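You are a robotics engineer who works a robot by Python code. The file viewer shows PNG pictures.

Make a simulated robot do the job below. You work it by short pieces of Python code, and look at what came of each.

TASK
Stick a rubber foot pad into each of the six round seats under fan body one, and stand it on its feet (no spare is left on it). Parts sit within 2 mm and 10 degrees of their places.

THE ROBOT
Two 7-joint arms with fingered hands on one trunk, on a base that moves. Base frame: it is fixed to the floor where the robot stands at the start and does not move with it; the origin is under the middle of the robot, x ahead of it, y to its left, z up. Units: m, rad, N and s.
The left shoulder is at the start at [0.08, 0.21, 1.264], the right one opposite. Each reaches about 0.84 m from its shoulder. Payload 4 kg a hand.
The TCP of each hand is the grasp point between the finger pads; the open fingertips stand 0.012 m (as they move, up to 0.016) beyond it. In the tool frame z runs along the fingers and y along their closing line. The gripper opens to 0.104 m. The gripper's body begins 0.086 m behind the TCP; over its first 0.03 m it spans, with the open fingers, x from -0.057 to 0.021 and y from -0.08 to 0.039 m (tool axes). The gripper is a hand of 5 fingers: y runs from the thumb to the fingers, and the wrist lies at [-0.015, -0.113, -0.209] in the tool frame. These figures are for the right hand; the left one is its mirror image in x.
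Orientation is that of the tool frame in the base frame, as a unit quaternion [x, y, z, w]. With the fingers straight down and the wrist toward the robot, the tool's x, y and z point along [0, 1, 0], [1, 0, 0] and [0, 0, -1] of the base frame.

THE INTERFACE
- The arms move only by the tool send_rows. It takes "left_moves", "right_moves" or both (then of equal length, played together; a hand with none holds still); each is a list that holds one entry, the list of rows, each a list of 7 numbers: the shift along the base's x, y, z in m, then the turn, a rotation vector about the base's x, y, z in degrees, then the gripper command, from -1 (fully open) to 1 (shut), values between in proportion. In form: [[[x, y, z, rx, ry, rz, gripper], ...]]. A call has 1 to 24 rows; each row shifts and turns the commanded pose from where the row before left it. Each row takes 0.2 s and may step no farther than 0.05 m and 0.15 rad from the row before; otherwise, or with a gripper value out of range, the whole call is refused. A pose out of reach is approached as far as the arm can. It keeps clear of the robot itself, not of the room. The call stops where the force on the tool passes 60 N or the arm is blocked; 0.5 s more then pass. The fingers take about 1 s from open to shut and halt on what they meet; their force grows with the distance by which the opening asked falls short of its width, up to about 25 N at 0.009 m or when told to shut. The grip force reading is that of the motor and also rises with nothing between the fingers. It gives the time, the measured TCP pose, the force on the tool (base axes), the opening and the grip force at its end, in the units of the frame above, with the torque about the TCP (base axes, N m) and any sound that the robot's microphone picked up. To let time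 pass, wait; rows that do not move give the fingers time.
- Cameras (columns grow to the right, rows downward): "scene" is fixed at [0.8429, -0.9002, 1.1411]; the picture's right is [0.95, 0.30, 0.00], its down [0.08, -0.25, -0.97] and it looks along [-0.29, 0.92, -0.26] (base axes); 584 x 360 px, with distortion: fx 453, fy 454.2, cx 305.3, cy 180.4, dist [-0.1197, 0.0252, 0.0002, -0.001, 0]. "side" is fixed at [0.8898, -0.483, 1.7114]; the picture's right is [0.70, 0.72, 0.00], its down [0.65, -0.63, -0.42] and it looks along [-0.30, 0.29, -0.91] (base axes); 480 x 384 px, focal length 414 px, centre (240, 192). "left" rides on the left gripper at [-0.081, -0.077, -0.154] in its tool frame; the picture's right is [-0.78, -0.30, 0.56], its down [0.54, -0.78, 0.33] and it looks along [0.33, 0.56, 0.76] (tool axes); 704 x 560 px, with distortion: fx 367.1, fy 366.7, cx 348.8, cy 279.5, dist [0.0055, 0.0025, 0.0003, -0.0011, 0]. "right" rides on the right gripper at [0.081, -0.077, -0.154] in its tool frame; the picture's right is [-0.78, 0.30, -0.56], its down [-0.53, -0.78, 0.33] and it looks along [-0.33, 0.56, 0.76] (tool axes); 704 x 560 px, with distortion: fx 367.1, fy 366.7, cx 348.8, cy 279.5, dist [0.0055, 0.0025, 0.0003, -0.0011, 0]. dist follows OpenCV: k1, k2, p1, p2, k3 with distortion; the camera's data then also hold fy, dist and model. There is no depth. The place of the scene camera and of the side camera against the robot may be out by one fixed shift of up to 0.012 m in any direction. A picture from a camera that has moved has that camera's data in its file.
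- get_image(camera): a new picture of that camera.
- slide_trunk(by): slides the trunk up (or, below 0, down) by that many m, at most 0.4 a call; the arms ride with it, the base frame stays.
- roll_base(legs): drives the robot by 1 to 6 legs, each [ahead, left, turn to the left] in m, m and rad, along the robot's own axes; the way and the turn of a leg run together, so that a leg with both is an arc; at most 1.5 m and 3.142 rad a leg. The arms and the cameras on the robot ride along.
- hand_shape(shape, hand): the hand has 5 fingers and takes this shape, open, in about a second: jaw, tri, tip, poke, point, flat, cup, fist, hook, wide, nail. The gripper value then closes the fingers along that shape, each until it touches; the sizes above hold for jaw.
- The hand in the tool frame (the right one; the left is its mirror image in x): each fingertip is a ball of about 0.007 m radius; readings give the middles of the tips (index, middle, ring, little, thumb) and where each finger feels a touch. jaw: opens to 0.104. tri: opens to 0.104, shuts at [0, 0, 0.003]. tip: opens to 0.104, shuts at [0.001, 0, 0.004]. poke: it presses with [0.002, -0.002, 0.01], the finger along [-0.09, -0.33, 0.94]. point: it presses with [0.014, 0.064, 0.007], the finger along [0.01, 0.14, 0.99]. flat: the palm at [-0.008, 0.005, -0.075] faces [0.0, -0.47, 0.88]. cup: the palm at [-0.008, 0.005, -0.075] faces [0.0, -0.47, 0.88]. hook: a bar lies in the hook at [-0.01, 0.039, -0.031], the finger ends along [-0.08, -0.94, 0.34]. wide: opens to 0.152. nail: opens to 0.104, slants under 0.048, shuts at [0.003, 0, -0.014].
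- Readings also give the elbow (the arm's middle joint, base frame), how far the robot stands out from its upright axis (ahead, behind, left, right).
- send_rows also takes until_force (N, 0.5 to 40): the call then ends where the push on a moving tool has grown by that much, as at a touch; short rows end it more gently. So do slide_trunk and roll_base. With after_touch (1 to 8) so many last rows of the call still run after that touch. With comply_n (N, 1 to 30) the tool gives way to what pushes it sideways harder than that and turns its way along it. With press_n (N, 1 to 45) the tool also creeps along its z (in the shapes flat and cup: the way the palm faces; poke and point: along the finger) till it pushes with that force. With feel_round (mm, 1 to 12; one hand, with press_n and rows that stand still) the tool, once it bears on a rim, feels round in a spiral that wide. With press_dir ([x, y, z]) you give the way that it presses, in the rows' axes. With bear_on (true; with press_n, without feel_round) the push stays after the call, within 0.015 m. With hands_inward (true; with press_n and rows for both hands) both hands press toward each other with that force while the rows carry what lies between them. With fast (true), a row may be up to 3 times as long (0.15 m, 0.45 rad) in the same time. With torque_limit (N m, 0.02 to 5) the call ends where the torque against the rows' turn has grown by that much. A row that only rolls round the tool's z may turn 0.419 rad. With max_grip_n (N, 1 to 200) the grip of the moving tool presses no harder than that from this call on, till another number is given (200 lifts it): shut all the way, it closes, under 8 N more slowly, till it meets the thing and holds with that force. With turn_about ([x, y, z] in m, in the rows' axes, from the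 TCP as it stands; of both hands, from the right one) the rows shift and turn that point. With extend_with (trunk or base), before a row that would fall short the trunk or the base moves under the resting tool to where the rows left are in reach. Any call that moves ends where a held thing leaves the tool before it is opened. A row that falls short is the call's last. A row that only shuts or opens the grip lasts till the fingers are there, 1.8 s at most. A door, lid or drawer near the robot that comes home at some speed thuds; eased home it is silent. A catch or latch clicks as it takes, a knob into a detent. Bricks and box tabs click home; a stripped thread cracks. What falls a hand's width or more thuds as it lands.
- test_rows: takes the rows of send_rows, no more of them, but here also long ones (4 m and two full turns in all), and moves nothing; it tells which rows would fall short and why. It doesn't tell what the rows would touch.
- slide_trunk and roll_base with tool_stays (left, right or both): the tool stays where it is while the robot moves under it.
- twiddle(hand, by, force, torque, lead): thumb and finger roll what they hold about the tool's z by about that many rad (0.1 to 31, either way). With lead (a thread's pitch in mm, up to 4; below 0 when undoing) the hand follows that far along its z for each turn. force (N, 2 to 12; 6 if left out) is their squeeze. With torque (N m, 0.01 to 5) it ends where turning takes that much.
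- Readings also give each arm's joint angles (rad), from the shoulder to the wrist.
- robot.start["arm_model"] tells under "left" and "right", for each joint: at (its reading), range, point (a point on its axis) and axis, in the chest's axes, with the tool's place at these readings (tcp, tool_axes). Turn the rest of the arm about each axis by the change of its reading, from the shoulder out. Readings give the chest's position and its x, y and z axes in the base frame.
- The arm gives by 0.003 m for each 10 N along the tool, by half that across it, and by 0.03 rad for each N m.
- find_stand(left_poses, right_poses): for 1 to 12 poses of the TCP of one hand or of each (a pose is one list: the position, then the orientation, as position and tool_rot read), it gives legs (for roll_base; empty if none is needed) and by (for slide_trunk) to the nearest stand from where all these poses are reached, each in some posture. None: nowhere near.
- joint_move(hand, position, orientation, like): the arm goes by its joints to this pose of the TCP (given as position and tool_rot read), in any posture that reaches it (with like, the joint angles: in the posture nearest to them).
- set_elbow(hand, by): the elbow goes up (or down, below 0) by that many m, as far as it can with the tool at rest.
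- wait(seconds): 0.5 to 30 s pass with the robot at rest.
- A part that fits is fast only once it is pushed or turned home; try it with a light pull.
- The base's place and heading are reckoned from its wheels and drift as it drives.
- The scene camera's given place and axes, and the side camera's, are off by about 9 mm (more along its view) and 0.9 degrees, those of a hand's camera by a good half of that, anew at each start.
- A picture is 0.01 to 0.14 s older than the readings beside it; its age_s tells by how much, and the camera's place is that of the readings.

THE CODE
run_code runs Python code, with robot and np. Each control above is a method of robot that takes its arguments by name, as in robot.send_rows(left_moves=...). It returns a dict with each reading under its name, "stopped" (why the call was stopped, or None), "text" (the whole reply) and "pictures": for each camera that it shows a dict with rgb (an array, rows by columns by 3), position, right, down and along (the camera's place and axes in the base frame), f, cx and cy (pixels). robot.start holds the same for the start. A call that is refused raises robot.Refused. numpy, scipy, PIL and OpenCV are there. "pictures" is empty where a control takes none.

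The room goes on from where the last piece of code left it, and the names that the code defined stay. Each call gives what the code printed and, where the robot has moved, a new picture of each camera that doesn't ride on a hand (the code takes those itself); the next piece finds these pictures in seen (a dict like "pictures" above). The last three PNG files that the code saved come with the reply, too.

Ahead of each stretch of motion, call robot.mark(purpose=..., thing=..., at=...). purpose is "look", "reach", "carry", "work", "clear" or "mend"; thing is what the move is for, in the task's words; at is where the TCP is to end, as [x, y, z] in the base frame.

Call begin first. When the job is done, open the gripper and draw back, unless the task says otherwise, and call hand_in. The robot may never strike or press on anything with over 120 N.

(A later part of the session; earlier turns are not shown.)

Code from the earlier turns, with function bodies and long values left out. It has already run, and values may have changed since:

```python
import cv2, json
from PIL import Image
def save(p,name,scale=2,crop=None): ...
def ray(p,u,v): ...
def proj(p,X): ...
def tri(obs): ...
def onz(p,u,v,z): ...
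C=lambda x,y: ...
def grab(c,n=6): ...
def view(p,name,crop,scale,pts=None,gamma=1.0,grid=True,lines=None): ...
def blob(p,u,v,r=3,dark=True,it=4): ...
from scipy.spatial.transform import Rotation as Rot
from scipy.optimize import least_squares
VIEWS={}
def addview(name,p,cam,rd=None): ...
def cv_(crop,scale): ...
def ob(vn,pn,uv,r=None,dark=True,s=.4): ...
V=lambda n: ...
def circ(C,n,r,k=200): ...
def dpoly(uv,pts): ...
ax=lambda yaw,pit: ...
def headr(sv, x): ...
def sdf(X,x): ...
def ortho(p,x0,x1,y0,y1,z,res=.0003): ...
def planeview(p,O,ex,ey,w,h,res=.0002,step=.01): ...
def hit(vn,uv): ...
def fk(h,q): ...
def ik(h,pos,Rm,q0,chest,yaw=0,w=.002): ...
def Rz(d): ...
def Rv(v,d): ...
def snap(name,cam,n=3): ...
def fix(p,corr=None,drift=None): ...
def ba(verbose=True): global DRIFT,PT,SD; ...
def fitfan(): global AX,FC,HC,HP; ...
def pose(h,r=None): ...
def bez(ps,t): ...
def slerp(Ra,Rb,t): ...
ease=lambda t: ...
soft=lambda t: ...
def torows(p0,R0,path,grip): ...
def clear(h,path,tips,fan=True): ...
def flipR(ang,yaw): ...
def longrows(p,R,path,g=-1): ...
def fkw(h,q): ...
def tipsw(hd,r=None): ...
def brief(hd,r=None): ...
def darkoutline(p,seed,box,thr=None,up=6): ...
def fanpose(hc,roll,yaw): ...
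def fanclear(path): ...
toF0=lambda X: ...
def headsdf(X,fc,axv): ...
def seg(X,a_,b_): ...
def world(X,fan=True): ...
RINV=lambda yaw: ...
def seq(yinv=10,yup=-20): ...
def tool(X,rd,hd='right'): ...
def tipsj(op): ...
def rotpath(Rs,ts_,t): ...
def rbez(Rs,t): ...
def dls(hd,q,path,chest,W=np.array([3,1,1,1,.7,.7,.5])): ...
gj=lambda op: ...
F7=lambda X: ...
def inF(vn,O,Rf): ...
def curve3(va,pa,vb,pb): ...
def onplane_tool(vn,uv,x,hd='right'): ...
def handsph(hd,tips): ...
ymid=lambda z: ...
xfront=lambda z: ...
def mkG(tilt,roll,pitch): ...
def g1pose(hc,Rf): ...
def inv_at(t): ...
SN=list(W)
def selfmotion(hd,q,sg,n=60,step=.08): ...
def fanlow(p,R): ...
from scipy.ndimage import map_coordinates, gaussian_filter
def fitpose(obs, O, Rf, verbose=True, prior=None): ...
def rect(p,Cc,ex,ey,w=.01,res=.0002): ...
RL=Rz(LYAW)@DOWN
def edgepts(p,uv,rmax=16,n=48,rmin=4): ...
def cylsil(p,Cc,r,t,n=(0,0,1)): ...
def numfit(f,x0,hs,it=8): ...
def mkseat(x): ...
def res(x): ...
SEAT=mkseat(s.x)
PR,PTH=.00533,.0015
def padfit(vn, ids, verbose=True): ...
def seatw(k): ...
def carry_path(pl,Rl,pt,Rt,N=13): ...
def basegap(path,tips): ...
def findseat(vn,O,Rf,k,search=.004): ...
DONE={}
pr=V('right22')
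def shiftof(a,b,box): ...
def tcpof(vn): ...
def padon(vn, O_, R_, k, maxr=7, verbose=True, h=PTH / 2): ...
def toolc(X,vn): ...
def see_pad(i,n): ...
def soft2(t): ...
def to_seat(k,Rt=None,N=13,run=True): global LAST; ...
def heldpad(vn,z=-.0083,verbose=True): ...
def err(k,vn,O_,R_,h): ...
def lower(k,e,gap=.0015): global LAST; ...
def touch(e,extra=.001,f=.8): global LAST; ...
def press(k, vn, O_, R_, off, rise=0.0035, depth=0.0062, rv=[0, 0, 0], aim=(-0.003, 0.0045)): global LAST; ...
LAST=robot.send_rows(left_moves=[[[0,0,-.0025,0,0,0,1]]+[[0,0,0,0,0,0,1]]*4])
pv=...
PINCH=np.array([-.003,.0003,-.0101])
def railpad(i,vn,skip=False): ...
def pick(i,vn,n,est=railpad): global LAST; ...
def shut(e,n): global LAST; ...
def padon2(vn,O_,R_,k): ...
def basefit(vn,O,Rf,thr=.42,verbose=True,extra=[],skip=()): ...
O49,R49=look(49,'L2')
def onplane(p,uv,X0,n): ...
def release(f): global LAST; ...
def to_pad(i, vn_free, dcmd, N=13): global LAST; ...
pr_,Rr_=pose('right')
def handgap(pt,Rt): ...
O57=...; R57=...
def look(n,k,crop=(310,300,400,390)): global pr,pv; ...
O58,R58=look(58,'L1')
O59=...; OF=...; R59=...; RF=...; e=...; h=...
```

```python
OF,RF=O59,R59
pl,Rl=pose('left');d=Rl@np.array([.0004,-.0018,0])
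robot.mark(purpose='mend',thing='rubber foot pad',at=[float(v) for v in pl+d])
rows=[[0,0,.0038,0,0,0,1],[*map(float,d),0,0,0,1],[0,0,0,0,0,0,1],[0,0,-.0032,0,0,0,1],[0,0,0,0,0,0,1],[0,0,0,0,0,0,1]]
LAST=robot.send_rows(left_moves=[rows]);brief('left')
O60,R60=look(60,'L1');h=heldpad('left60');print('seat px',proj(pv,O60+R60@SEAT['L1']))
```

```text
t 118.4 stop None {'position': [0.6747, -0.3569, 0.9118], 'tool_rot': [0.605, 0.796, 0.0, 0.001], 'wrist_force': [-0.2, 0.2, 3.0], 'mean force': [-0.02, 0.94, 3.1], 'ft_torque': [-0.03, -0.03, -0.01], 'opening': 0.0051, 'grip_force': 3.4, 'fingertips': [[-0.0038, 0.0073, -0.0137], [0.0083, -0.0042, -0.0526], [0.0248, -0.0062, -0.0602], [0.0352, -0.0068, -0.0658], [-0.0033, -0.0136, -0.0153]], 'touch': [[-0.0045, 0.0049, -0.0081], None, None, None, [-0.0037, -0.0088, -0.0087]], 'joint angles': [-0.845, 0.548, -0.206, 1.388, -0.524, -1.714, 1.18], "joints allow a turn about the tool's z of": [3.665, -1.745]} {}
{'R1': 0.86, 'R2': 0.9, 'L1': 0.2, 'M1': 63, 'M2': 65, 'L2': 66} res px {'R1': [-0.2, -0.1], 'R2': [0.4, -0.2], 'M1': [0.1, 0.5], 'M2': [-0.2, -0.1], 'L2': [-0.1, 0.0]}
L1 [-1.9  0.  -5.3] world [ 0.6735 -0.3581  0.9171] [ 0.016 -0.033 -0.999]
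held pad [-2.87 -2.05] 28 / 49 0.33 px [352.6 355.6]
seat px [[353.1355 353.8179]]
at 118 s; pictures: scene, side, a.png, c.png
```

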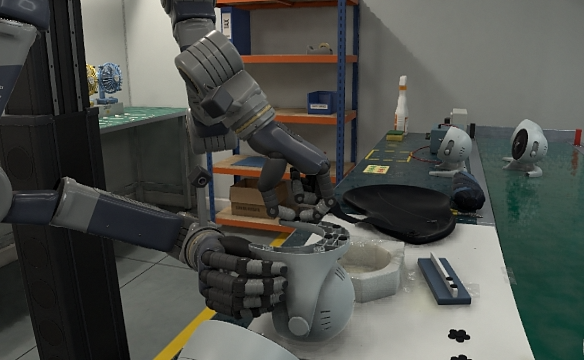

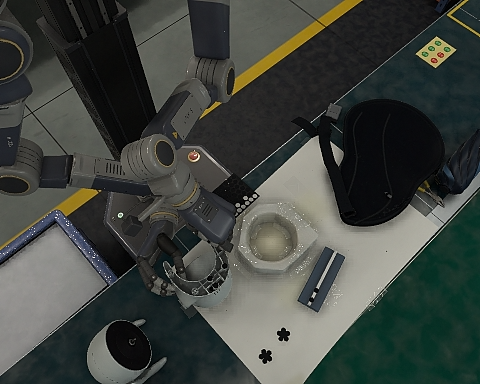

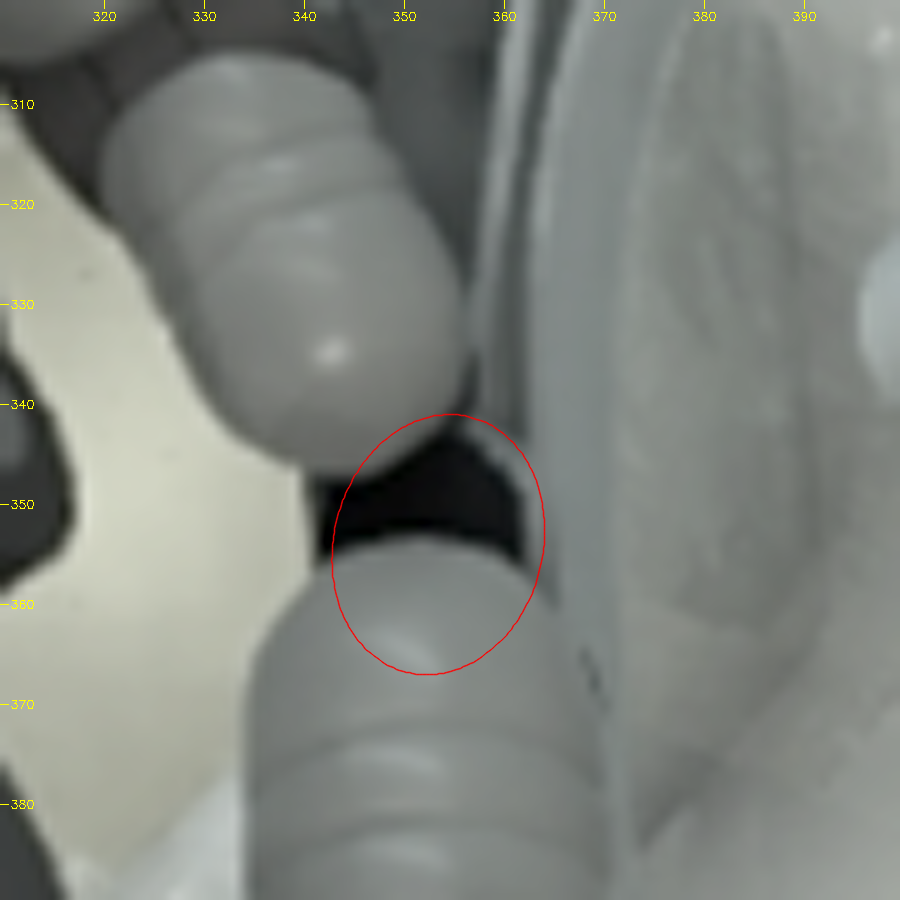

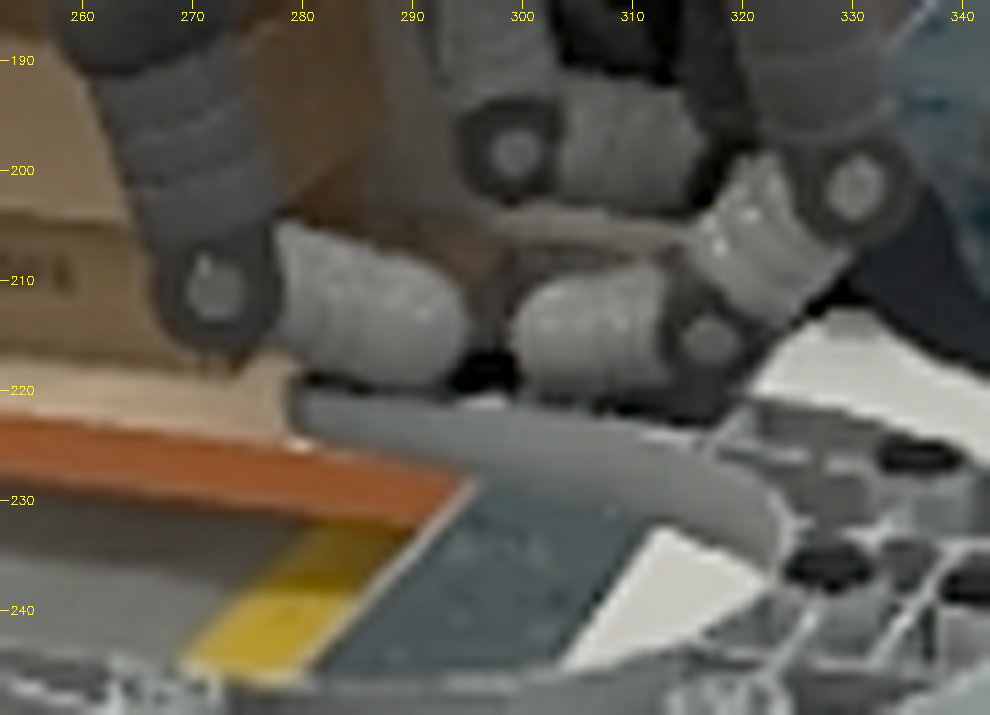

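```python
OF,RF=O60,R60
release(3.1)
O61,R61=look(61,'L1');off=padon('left61',O61,R61,'L1');print(padon2('left61',O61,R61,'L1'))
print({k:padon2('left61',O61,R61,k) for k in DONE})
```

```text
t 119.9 stop None {'position': [0.6733, -0.3566, 0.9155], 'tool_rot': [0.606, 0.796, 0.001, 0.0], 'wrist_force': [0.9, 0.2, 0.2], 'ft_torque': [0.0, 0.0, -0.06], 'opening': 0.0129, 'grip_force': 0.1, 'fingertips': [[-0.0034, 0.0131, -0.014], [0.008, -0.0037, -0.0512], [0.0248, -0.0063, -0.0573], [0.036, -0.0071, -0.0645], [-0.0033, -0.0136, -0.0153]], 'joint angles': [-0.845, 0.557, -0.204, 1.395, -0.522, -1.73, 1.169], "joints allow a turn about the tool's z of": [3.665, -1.92]} {}
{'R1': 0.86, 'R2': 0.89, 'L1': 0.16, 'M1': 60, 'M2': 65, 'L2': 67} res px {'R1': [-0.2, -0.1], 'R2': [0.4, -0.2], 'M1': [0.3, 0.5], 'M2': [-0.3, -0.1], 'L2': [-0.2, -0.0]}
L1 [-2.7  0.9 -0.6] world [ 0.6757 -0.3595  0.9174] [ 0.016 -0.03  -0.999]
pad on L1 offset mm (fan x,y) [0.91 0.72] n 52 / 72 rms 0.38
(array([0.0009, 0.0007]), 51)
{'M1': (array([0.0001, 0.0006]), 60), 'M2': (array([0.0003, 0.0005]), 65), 'L2': (array([-0.0007,  0.0011]), 54)}
at 120 s; pictures: scene, side, a.png, c.png
```

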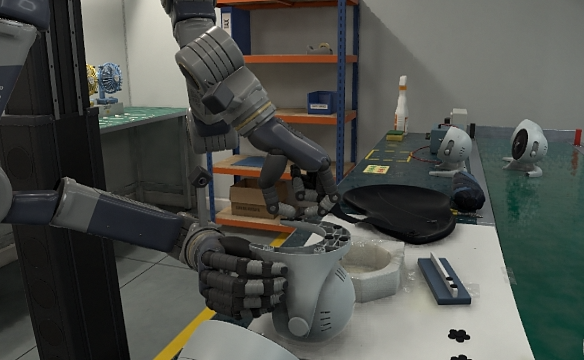

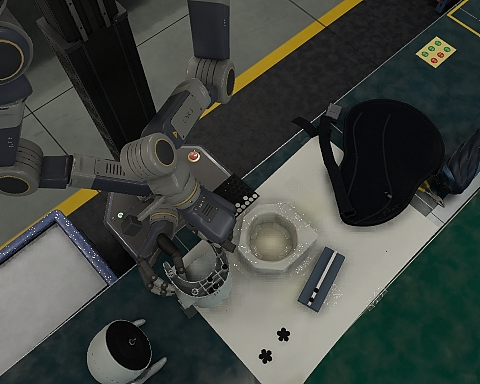

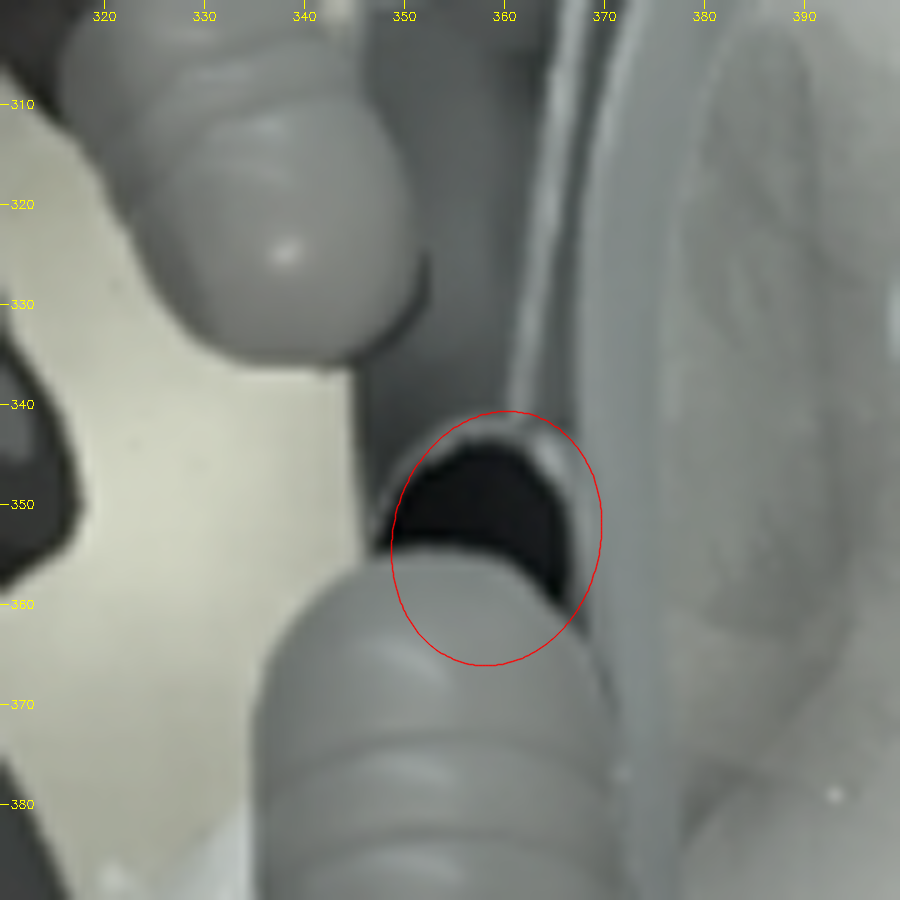

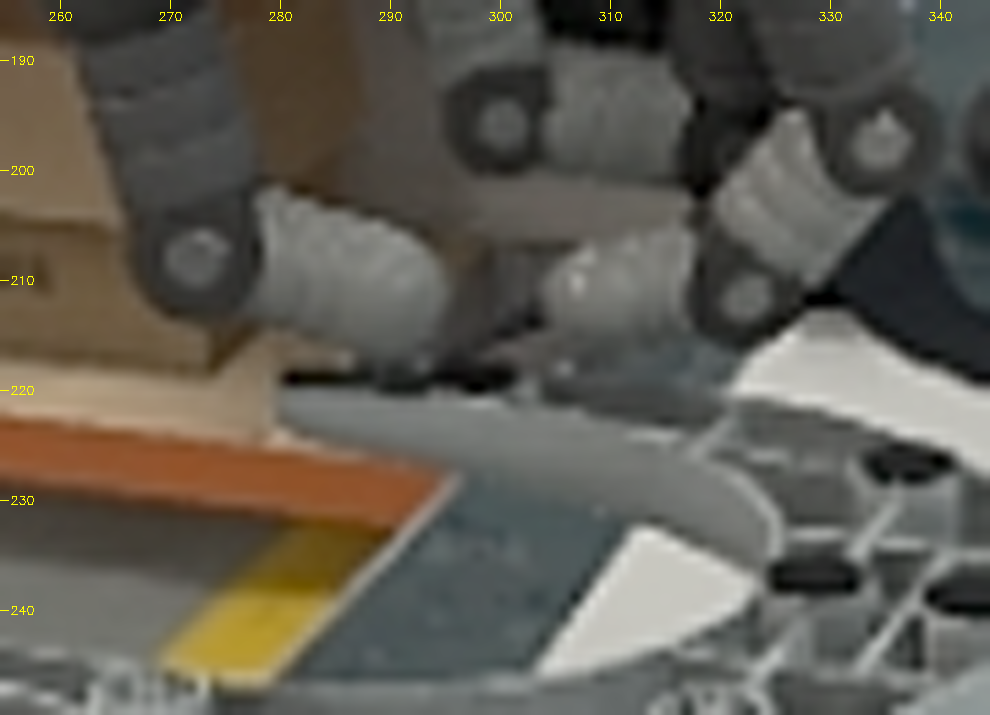

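```python
OF,RF=O61,R61;offL1=off
press('L1','left61',O61,R61,off,rise=0,depth=.0085)
O62,R62=look(62,'L1')
```

```text
press move [-4.4  0.2 -4.5]
t 122.1 stop None {'position': [0.6698, -0.3542, 0.9103], 'tool_rot': [0.605, 0.796, 0.0, 0.004], 'wrist_force': [-1.6, 2.0, 9.6], 'mean force': [-1.93, 2.55, 10.32], 'ft_torque': [-0.02, -0.04, -0.01], 'opening': 0.0001, 'grip_force': 3.2, 'fingertips': [[-0.004, 0.0033, -0.016], [0.0082, -0.0037, -0.0524], [0.025, -0.0069, -0.0601], [0.0371, -0.0065, -0.0664], [-0.002, -0.0073, -0.0159]], 'touch': [[-0.0066, 0.0006, -0.0094], None, None, None, [-0.0009, -0.003, -0.0107]], 'joint angles': [-0.846, 0.532, -0.208, 1.4, -0.527, -1.71, 1.187], "joints allow a turn about the tool's z of": [3.84, -1.92]} {}
right [-0.68, 1.06, -1.73] [-0.08, 0.01, 0.04] [0.004, 0.0112, 0.003]
{'R1': 0.86, 'R2': 0.9, 'L1': 0.23, 'M1': 69, 'M2': 62, 'L2': 68} res px {'R1': [-0.2, -0.2], 'R2': [0.5, -0.2], 'M1': [0.2, 0.5], 'M2': [-0.1, -0.0], 'L2': [-0.4, -0.1]}
L1 [-3.3  2.6 -5.5] world [ 0.6732 -0.3563  0.9158] [ 0.039 -0.054 -0.998]
at 122 s; pictures: scene, side, a.png, c.png
```

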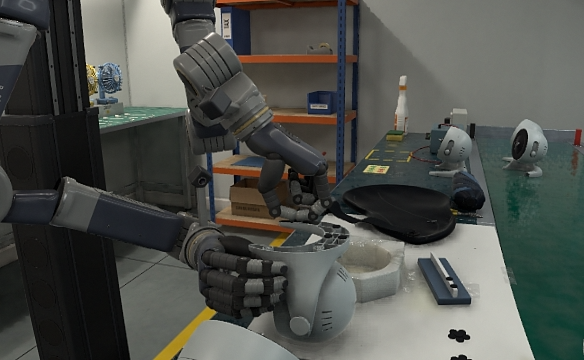

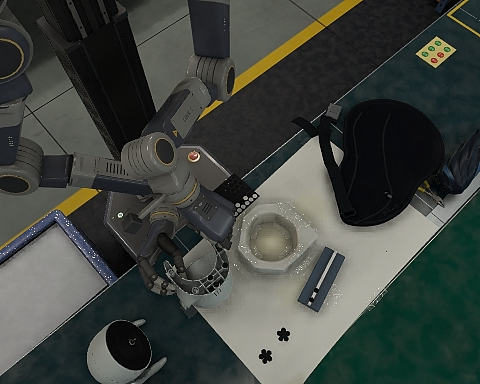

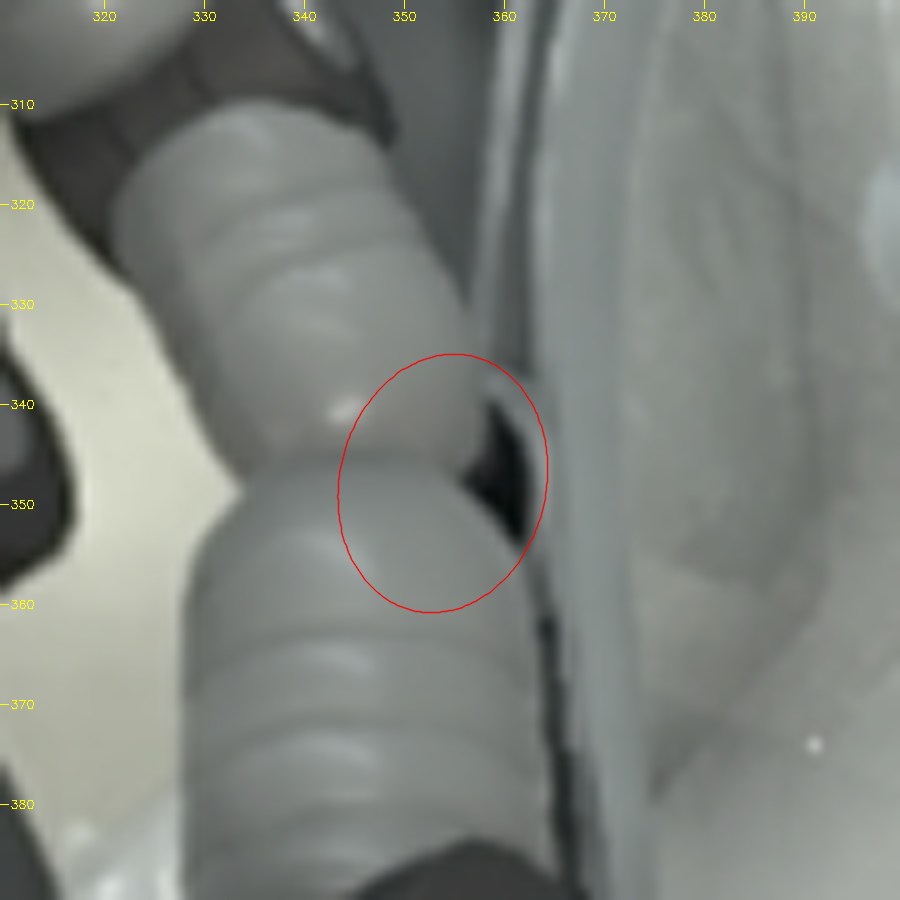

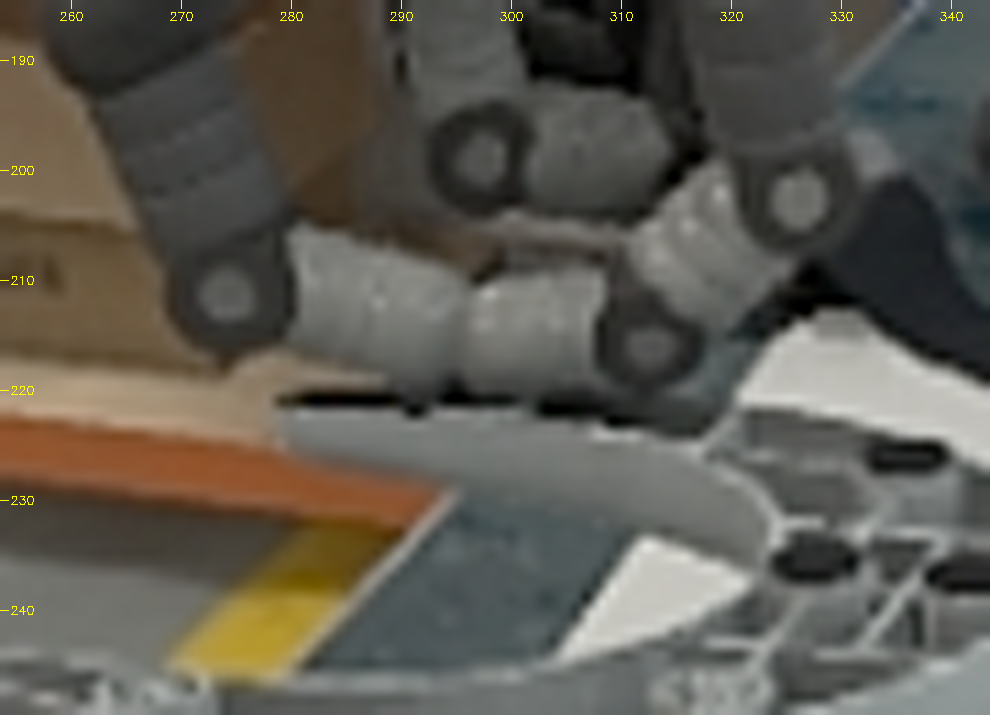

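```python
DONE['L1']=np.r_[offL1,0]
OF,RF=O61,R61
to_pad(4,'left61',np.array([-.0044,.0002,-.013]),N=14)
snap('left63','left',5);e0=railpad(4,'left63');print(e0*1000,tcpof('left63')[0],padfit('left63',[4,5],False))
view(V('left63'),'c.png',(280,260,560,420),4,gamma=.8,pts=[PT['p%d'%i] for i in range(4,6)])
if np.all(np.abs(e0-PINCH-[0,0,.012])<.006):
    e=pick(4,'left63',64);print(tcpof('left64')[0],LAST['left_position'])
    if np.all(np.abs(e-PINCH)<.003) and abs(LAST['left_position'][2]-.7955)<.002: shut(e,65)
```

```text
t 125.6 stop None {'position': [0.879, -0.2519, 0.8105], 'tool_rot': [0.605, 0.796, 0.0, -0.001], 'wrist_force': [0.1, 0.0, 0.9], 'ft_torque': [-0.03, -0.01, 0.01], 'opening': 0.0154, 'grip_force': 0.1, 'fingertips': [[-0.0032, 0.0148, -0.0147], [0.0096, -0.0041, -0.0478], [0.0255, -0.0067, -0.0549], [0.0362, -0.0079, -0.0617], [-0.0017, -0.0161, -0.0154]], 'joint angles': [-0.461, 0.764, -0.096, 0.693, -0.459, -1.04, 0.979], "joints allow a turn about the tool's z of": [1.571, -0.524]} {}
[-1.3979  1.0518  4.2699] [ 0.8792 -0.2507  0.8099] [ 0.0021  0.0013 -0.0006]
move [  0.3   1.7 -14.4]
pad in tool [ -3.5   0.1 -11.3]
[ 0.8801 -0.2482  0.795 ] [0.8795, -0.2502, 0.7949]
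t 127.9 stop None {'position': [0.8798, -0.2488, 0.7965], 'tool_rot': [0.605, 0.796, -0.001, -0.001], 'wrist_force': [-0.4, 0.6, 2.2], 'ft_torque': [-0.02, -0.01, -0.02], 'opening': 0.0059, 'grip_force': 3.1, 'fingertips': [[-0.0032, 0.0086, -0.014], [0.0083, -0.0046, -0.0502], [0.025, -0.007, -0.0575], [0.0365, -0.0079, -0.0655], [-0.0031, -0.0137, -0.0152]], 'touch': [[-0.003, 0.0031, -0.0101], None, None, None, [-0.0036, -0.0085, -0.0106]], 'joint angles': [-0.457, 0.768, -0.099, 0.644, -0.469, -0.995, 1.0], "joints allow a turn about the tool's z of": [1.571, -0.524]} {}
at 128 s; pictures: scene, side, c.png, a.png, b.png
```

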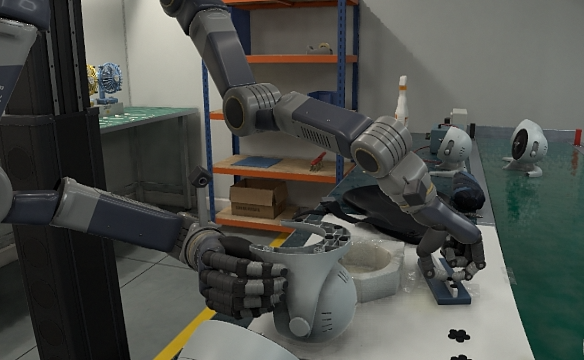

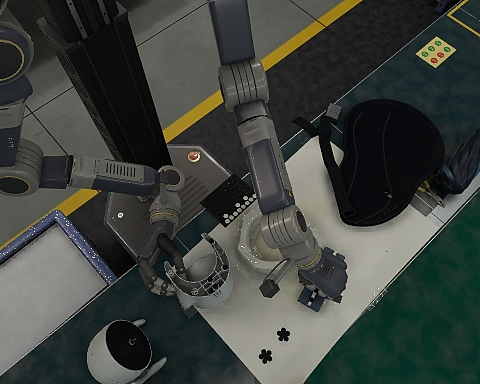

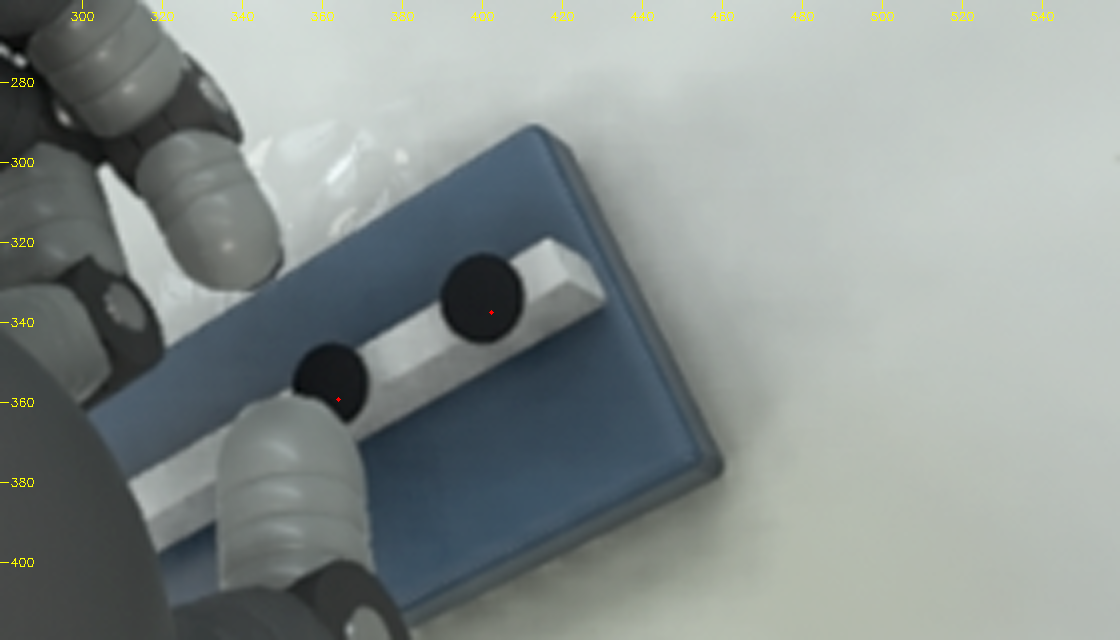

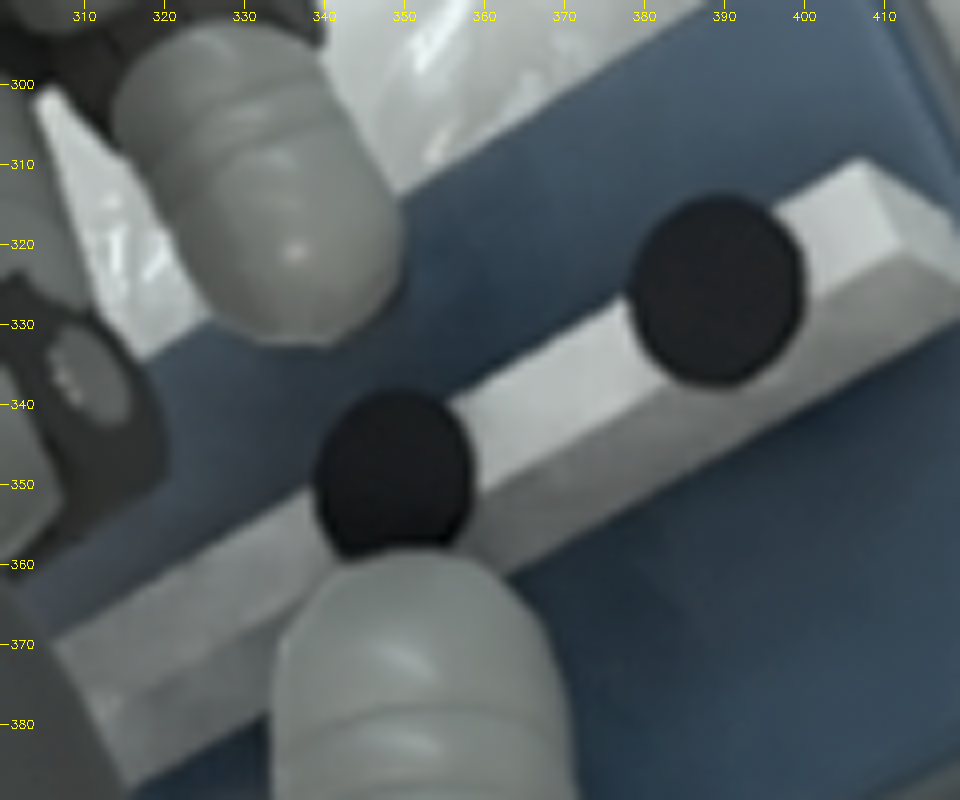

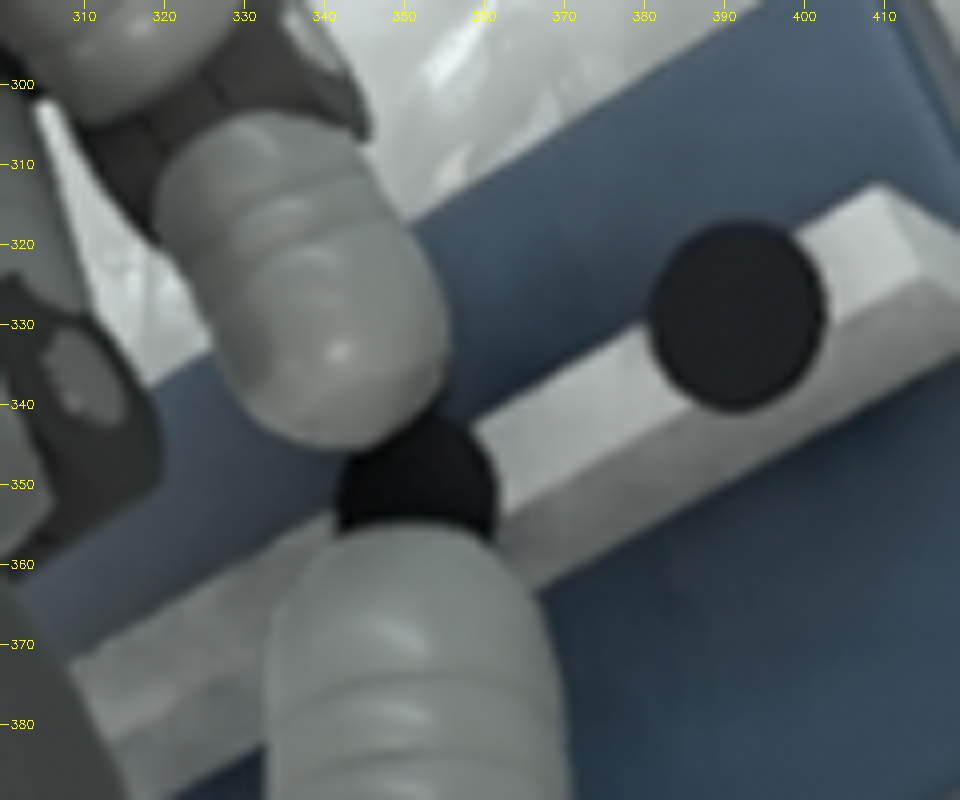

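```python
def ortho(vn,O_,R_,x0=-.06,x1=.07,y0=-.07,y1=.07,s=.0002):
    p=V(vn);xs=np.arange(x0,x1,s);ys=np.arange(y0,y1,s);X,Y=np.meshgrid(xs,ys)
    P=O_+np.c_[X.ravel(),Y.ravel(),np.full(X.size,-.084)]@R_.T;uv=proj(p,P)
    g=VIEWS[vn]['rgb'].astype(np.float32).mean(2)
    return map_coordinates(g,[uv[:,1],uv[:,0]],order=1,cval=0).reshape(X.shape),xs,ys
im1,xs,ys=ortho('left61',O61,R61);im2,_,_=ortho('left49',O49,R49)
im=np.hstack([im1,im2]).clip(0,255).astype(np.uint8);im=cv2.cvtColor(im,cv2.COLOR_GRAY2RGB)
for v in range(-60,70,10):
    cv2.putText(im,str(v),(int((v/1000+.06)/.0002)-8,12),0,.4,(255,255,0),1);cv2.putText(im,str(v),(0,int((v/1000+.07)/.0002)+4),0,.4,(255,255,0),1)
Image.fromarray(im).save('a.png')
# what the left camera will see at R2 and R1
ims=[]
for k in('R2','R1'):
    p=dict(V('left60'));pc,Rc=tcpof('left60');sh=(seatw(k)-RL@[-.0022,-.0005,-.006])-pc;p['position']=p['position']+sh
    ims.append(view(p,None,(150,120,560,560),1.6,pts=[seatw(j) for j in SN],lines=[circ(seatw(j),[0,0,1],.006) for j in SN]))
Image.fromarray(np.hstack(ims)).save('b.png')
```

```text
at 128 s; pictures: a.png, b.png
```

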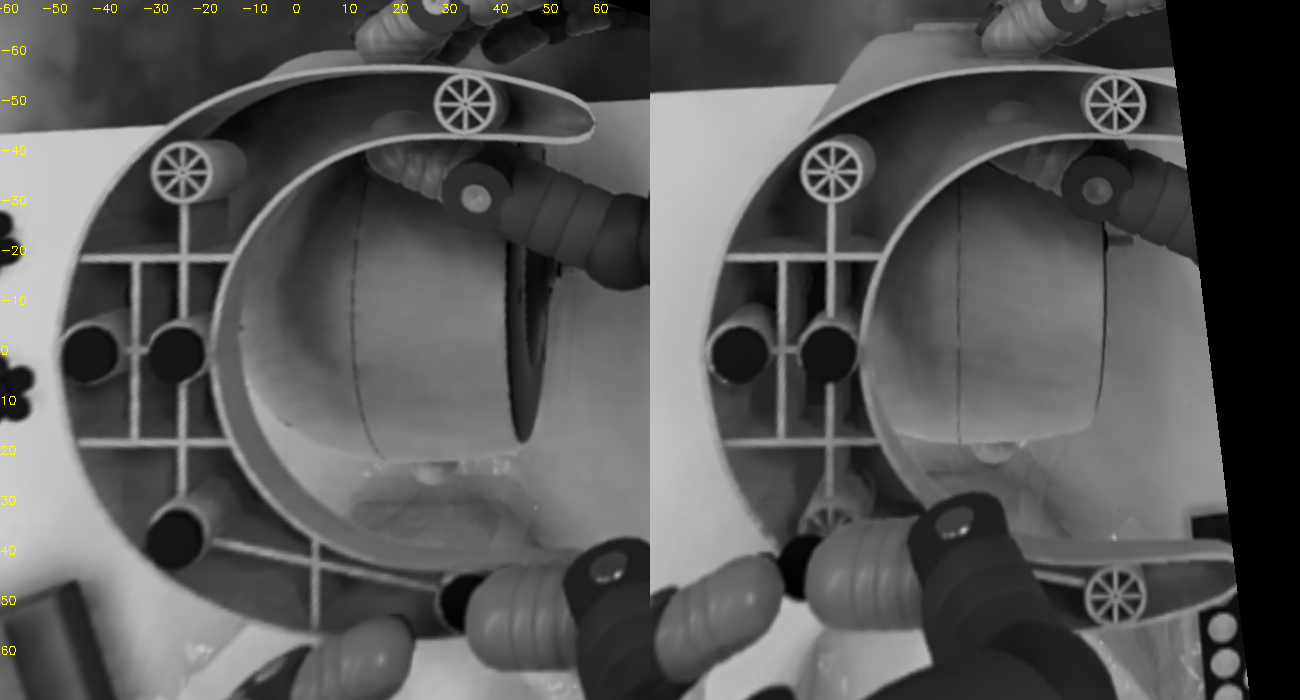

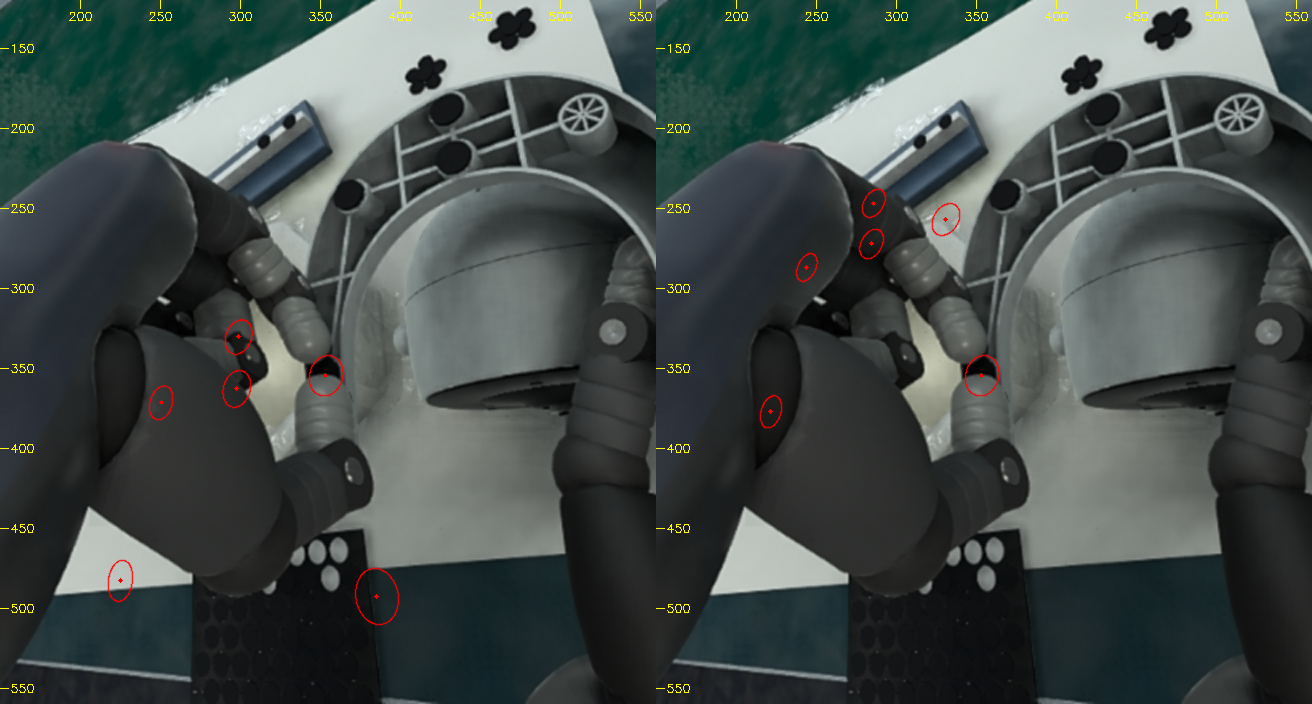

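```python
snap('right65','right',8)
pr=V('right65');view(pr,'a.png',(135,400,245,555),6,gamma=.7)
ims=[]
for k in ('M2','M1','L2'):
    p=V('left61');S=O61+R61@SEAT[k];u,v=proj(p,S)[0].astype(int)
    ims.append(view(p,None,(u-20,v-20,u+20,v+20),13,gamma=.6))
im2=[]
for k in ('M2','M1','L2'):
    p=V('left61');S=O61+R61@SEAT[k];u,v=proj(p,S)[0].astype(int);n_=-R61[:,2]
    im2.append(view(p,None,(u-20,v-20,u+20,v+20),13,gamma=.6,lines=[circ(S,n_,.0062),circ(S+R61@DONE[k],n_,PR),circ(S+R61@DONE[k]+n_*PTH,n_,PR)]))
Image.fromarray(np.vstack([np.hstack(ims),np.hstack(im2)])).save('b.png')
```

```text
at 128 s; pictures: a.png, b.png
```

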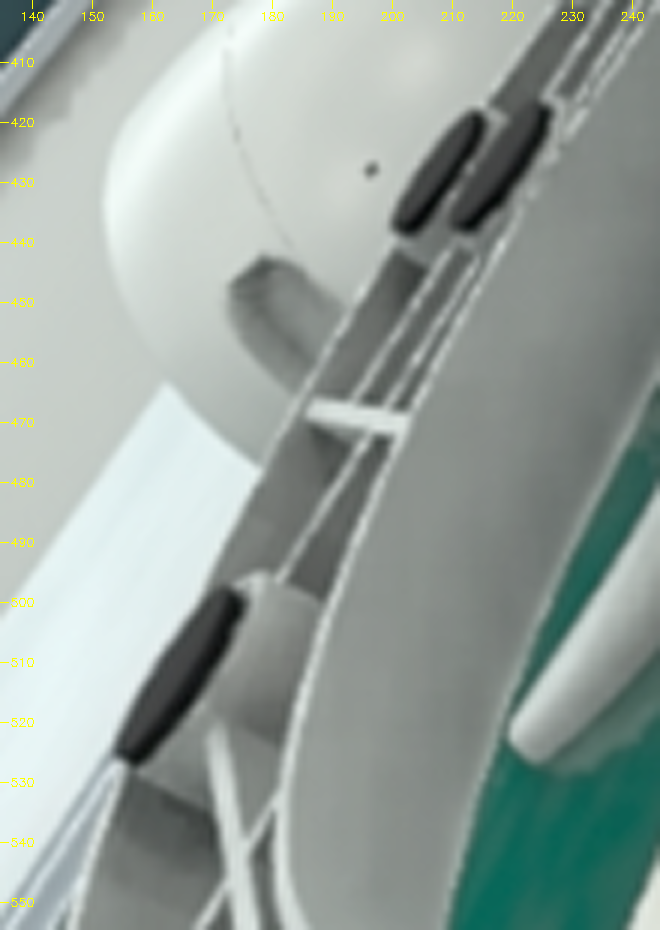

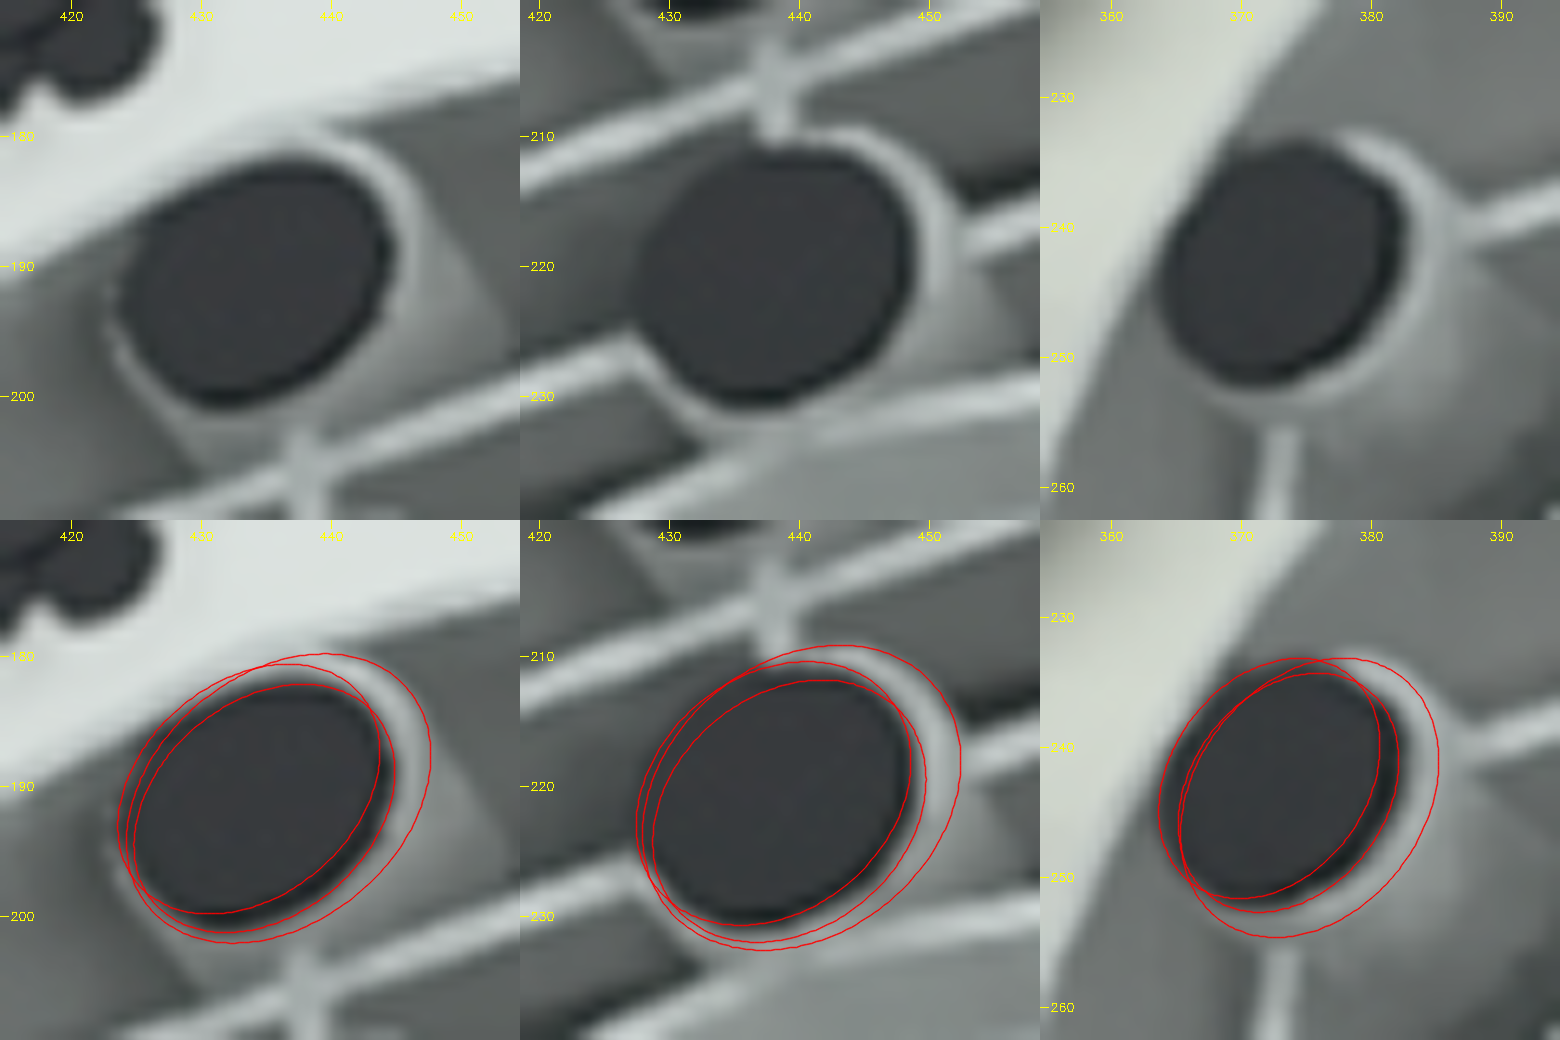

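```python
from scipy.interpolate import splprep,splev
im1,xs,ys=ortho('left61',O61,R61)
def trace(pts,n):
    pts=np.array(pts,float)/1000
    for it in range(3):
        tck,_=splprep(pts.T,s=0 if it==0 else len(pts)*(.00008)**2,k=3);t=np.linspace(0,1,n);P=np.array(splev(t,tck)).T;T=np.array(splev(t,tck,der=1)).T;T/=np.linalg.norm(T,axis=1)[:,None];Nn=np.c_[-T[:,1],T[:,0]]
        o=np.arange(-.0016,.00161,.00005) if it==0 else np.arange(-.0008,.00081,.00005);out=[]
        G=gaussian_filter(im1,1.5)-gaussian_filter(im1,4)
        for p_,n_ in zip(P,Nn):
            q=p_+o[:,None]*n_;v=map_coordinates(G,[(q[:,1]-ys[0])/.0002,(q[:,0]-xs[0])/.0002],order=1);out.append(q[v.argmax()])
        pts=np.array(out)
    return pts,Nn
OUT,NO=trace([(-22,-48.4),(-10,-53.5),(5,-56),(20,-56.8),(33,-56),(45,-53.5),(54,-50)],40)
INN,NI=trace([(-12,-21),(-5,-30.5),(5,-37.8),(17,-42),(30,-42.8),(45,-42),(54,-41.8)],40)
RB1,N1=trace([(-43,-18.6),(-36,-18.6),(-27,-18.6),(-15,-18.6)],14)
RB2,N2=trace([(-23.5,-28.5),(-23.5,-25),(-23.5,-15),(-23.5,-8)],10)
RIM=np.r_[OUT,INN,RB1,RB2];RN=np.r_[NO,NI,N1,N2];RIM3=np.c_[RIM,np.full(len(RIM),-.084)];RN3=np.c_[RN,np.zeros(len(RN))]
im=cv2.cvtColor(im1.clip(0,255).astype(np.uint8),cv2.COLOR_GRAY2RGB)[:400];im=cv2.resize(im,None,fx=2,fy=2)
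for q in RIM:cv2.circle(im,(int((q[0]-xs[0])/.0001+.5),int((q[1]-ys[0])/.0001+.5)),2,(255,0,0),-1)
Image.fromarray(im).save('a.png')
HM=np.zeros((560,704),np.uint8)
cv2.fillPoly(HM,[np.array([(0,330),(200,205),(255,205),(312,240),(328,275),(348,295),(360,325),(365,345),(372,365),(375,390),(387,410),(383,440),(335,465),(315,495),(270,495),(205,445),(150,560),(0,560)])],1)
cv2.fillPoly(HM,[np.array([(313,312),(318,328),(328,345),(338,350),(330,365),(329,400),(325,402),(318,375),(309,364),(320,350)])],0)
def rimobs(vn,O_,R_,w=3.):
    p=V(vn);g=VIEWS[vn]['rgb'].astype(np.float32).mean(2);G=gaussian_filter(g,.8)
    P=O_+RIM3@R_.T;uv=proj(p,P);un=proj(p,P+.001*RN3@R_.T)-uv;ut=proj(p,P+.001*np.c_[RN[:,1],-RN[:,0],0*RN[:,0]]@R_.T)-uv
    out=[]
    for i,(a_,t_,m_) in enumerate(zip(uv,ut,un)):
        if not(8<a_[0]<696 and 8<a_[1]<552) or HM[int(a_[1]),int(a_[0])]:continue
        n_=np.array([-t_[1],t_[0]])/np.linalg.norm(t_);hw=abs(m_@n_)*1.3;o=np.arange(-w,w+.01,.1)
        s_=lambda oo:map_coordinates(G,[a_[1]+oo*n_[1],a_[0]+oo*n_[0]],order=1)
        c_,l_,r_=s_(o),s_(o-hw),s_(o+hw);sc=c_-(l_+r_)/2;j=sc.argmax()
        if 0<j<len(o)-1 and c_[j]-max(l_[j],r_[j])>12:out.append((i,a_+o[j]*n_,n_))
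    return out
def basefit(vn,O,Rf,thr=.5,verbose=True,extra=[],skip=(),rim=True):
    pv=V(vn);O0,R0_=O,Rf;c0=O+Rf@[0,0,-.084]
    for it in range(3):
        if it<2:
            det={k:findseat(vn,O,Rf,k,.0055 if it==0 else .0015) for k in SN if k not in DONE and k not in skip}
            use={k:(SEAT[k],d_[0]) for k,d_ in det.items() if d_[1]>thr};sc={k:round(d_[1],2) for k,d_ in det.items()}
            for k in DONE:
                uv=proj(pv,O+Rf@SEAT[k])[0]
                if k in skip or not(0<uv[0]<703 and 0<uv[1]<559) or HM[int(uv[1]),int(uv[0])]:continue
                x,n=padon2(vn,O,Rf,k);sc[k]=n
                if n>=42:use[k]=(SEAT[k]+DONE[k]+[0,0,-PTH/2],proj(pv,O+Rf@(SEAT[k]+np.r_[x,-PTH/2]))[0])
            for k,X,uv in extra:use[k]=(X,np.array(uv))
        ro=rimobs(vn,O,Rf,[7.,4.,2.][it]) if rim else []
        ii=[r_[0] for r_ in ro];UV=np.array([r_[1] for r_ in ro]);NN=np.array([r_[2] for r_ in ro])
        def res(x):
            R_=Rot.from_rotvec(x[3:]).as_matrix()@R0_;o_=c0+x[:3]-R_@[0,0,-.084]
            rr=((proj(pv,o_+RIM3[ii]@R_.T)-UV)*NN).sum(1)/1. if ro else np.zeros(0)
            rr=rr/np.sqrt(1+(rr/.8)**2)**.8
            return np.r_[np.concatenate([np.zeros(0)]+[(proj(pv,o_+R_@X)[0]-uv)/.3 for X,uv in use.values()]),rr,x[:3]/[.003,.003,.0012],x[3:]/[.015,.015,.03]]
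        s=least_squares(res,np.zeros(6),x_scale=[.001]*3+[.02]*3);Rf=Rot.from_rotvec(s.x[3:]).as_matrix()@R0_;O=c0+s.x[:3]-Rf@[0,0,-.084]
    if verbose:print(sc,'res px',{k:(s.fun[2*i:2*i+2]*.3).round(1).tolist() for i,k in enumerate(use)},'rim',len(ro),s.fun[2*len(use):-6].std().round(2) if ro else None)
    return O,Rf,use
for vn,O_,R_ in(('left49',O49,R49),('left57',O57,R57),('left62',O62,R62)):
    o_,r_,_=basefit(vn,O_+[.001,-.001,0],R_,skip=('R2','M1','M2','L2','L1'))
    print('R2 px',proj(V(vn),o_+r_@SEAT['R2'])-findseat(vn,O_,R_,'R2')[0])
```

```text
{'R1': 0.86} res px {'R1': [0.0, -0.1]} rim 86 0.35
R2 px [[ 0.4886 -0.8249]]
{'R1': 0.87} res px {'R1': [-0.2, -0.0]} rim 100 0.27
R2 px [[ 0.4441 -0.1419]]
{'R1': 0.86} res px {'R1': [-0.1, -0.0]} rim 99 0.29
R2 px [[ 0.5684 -0.049 ]]
at 128 s; pictures: a.png
```

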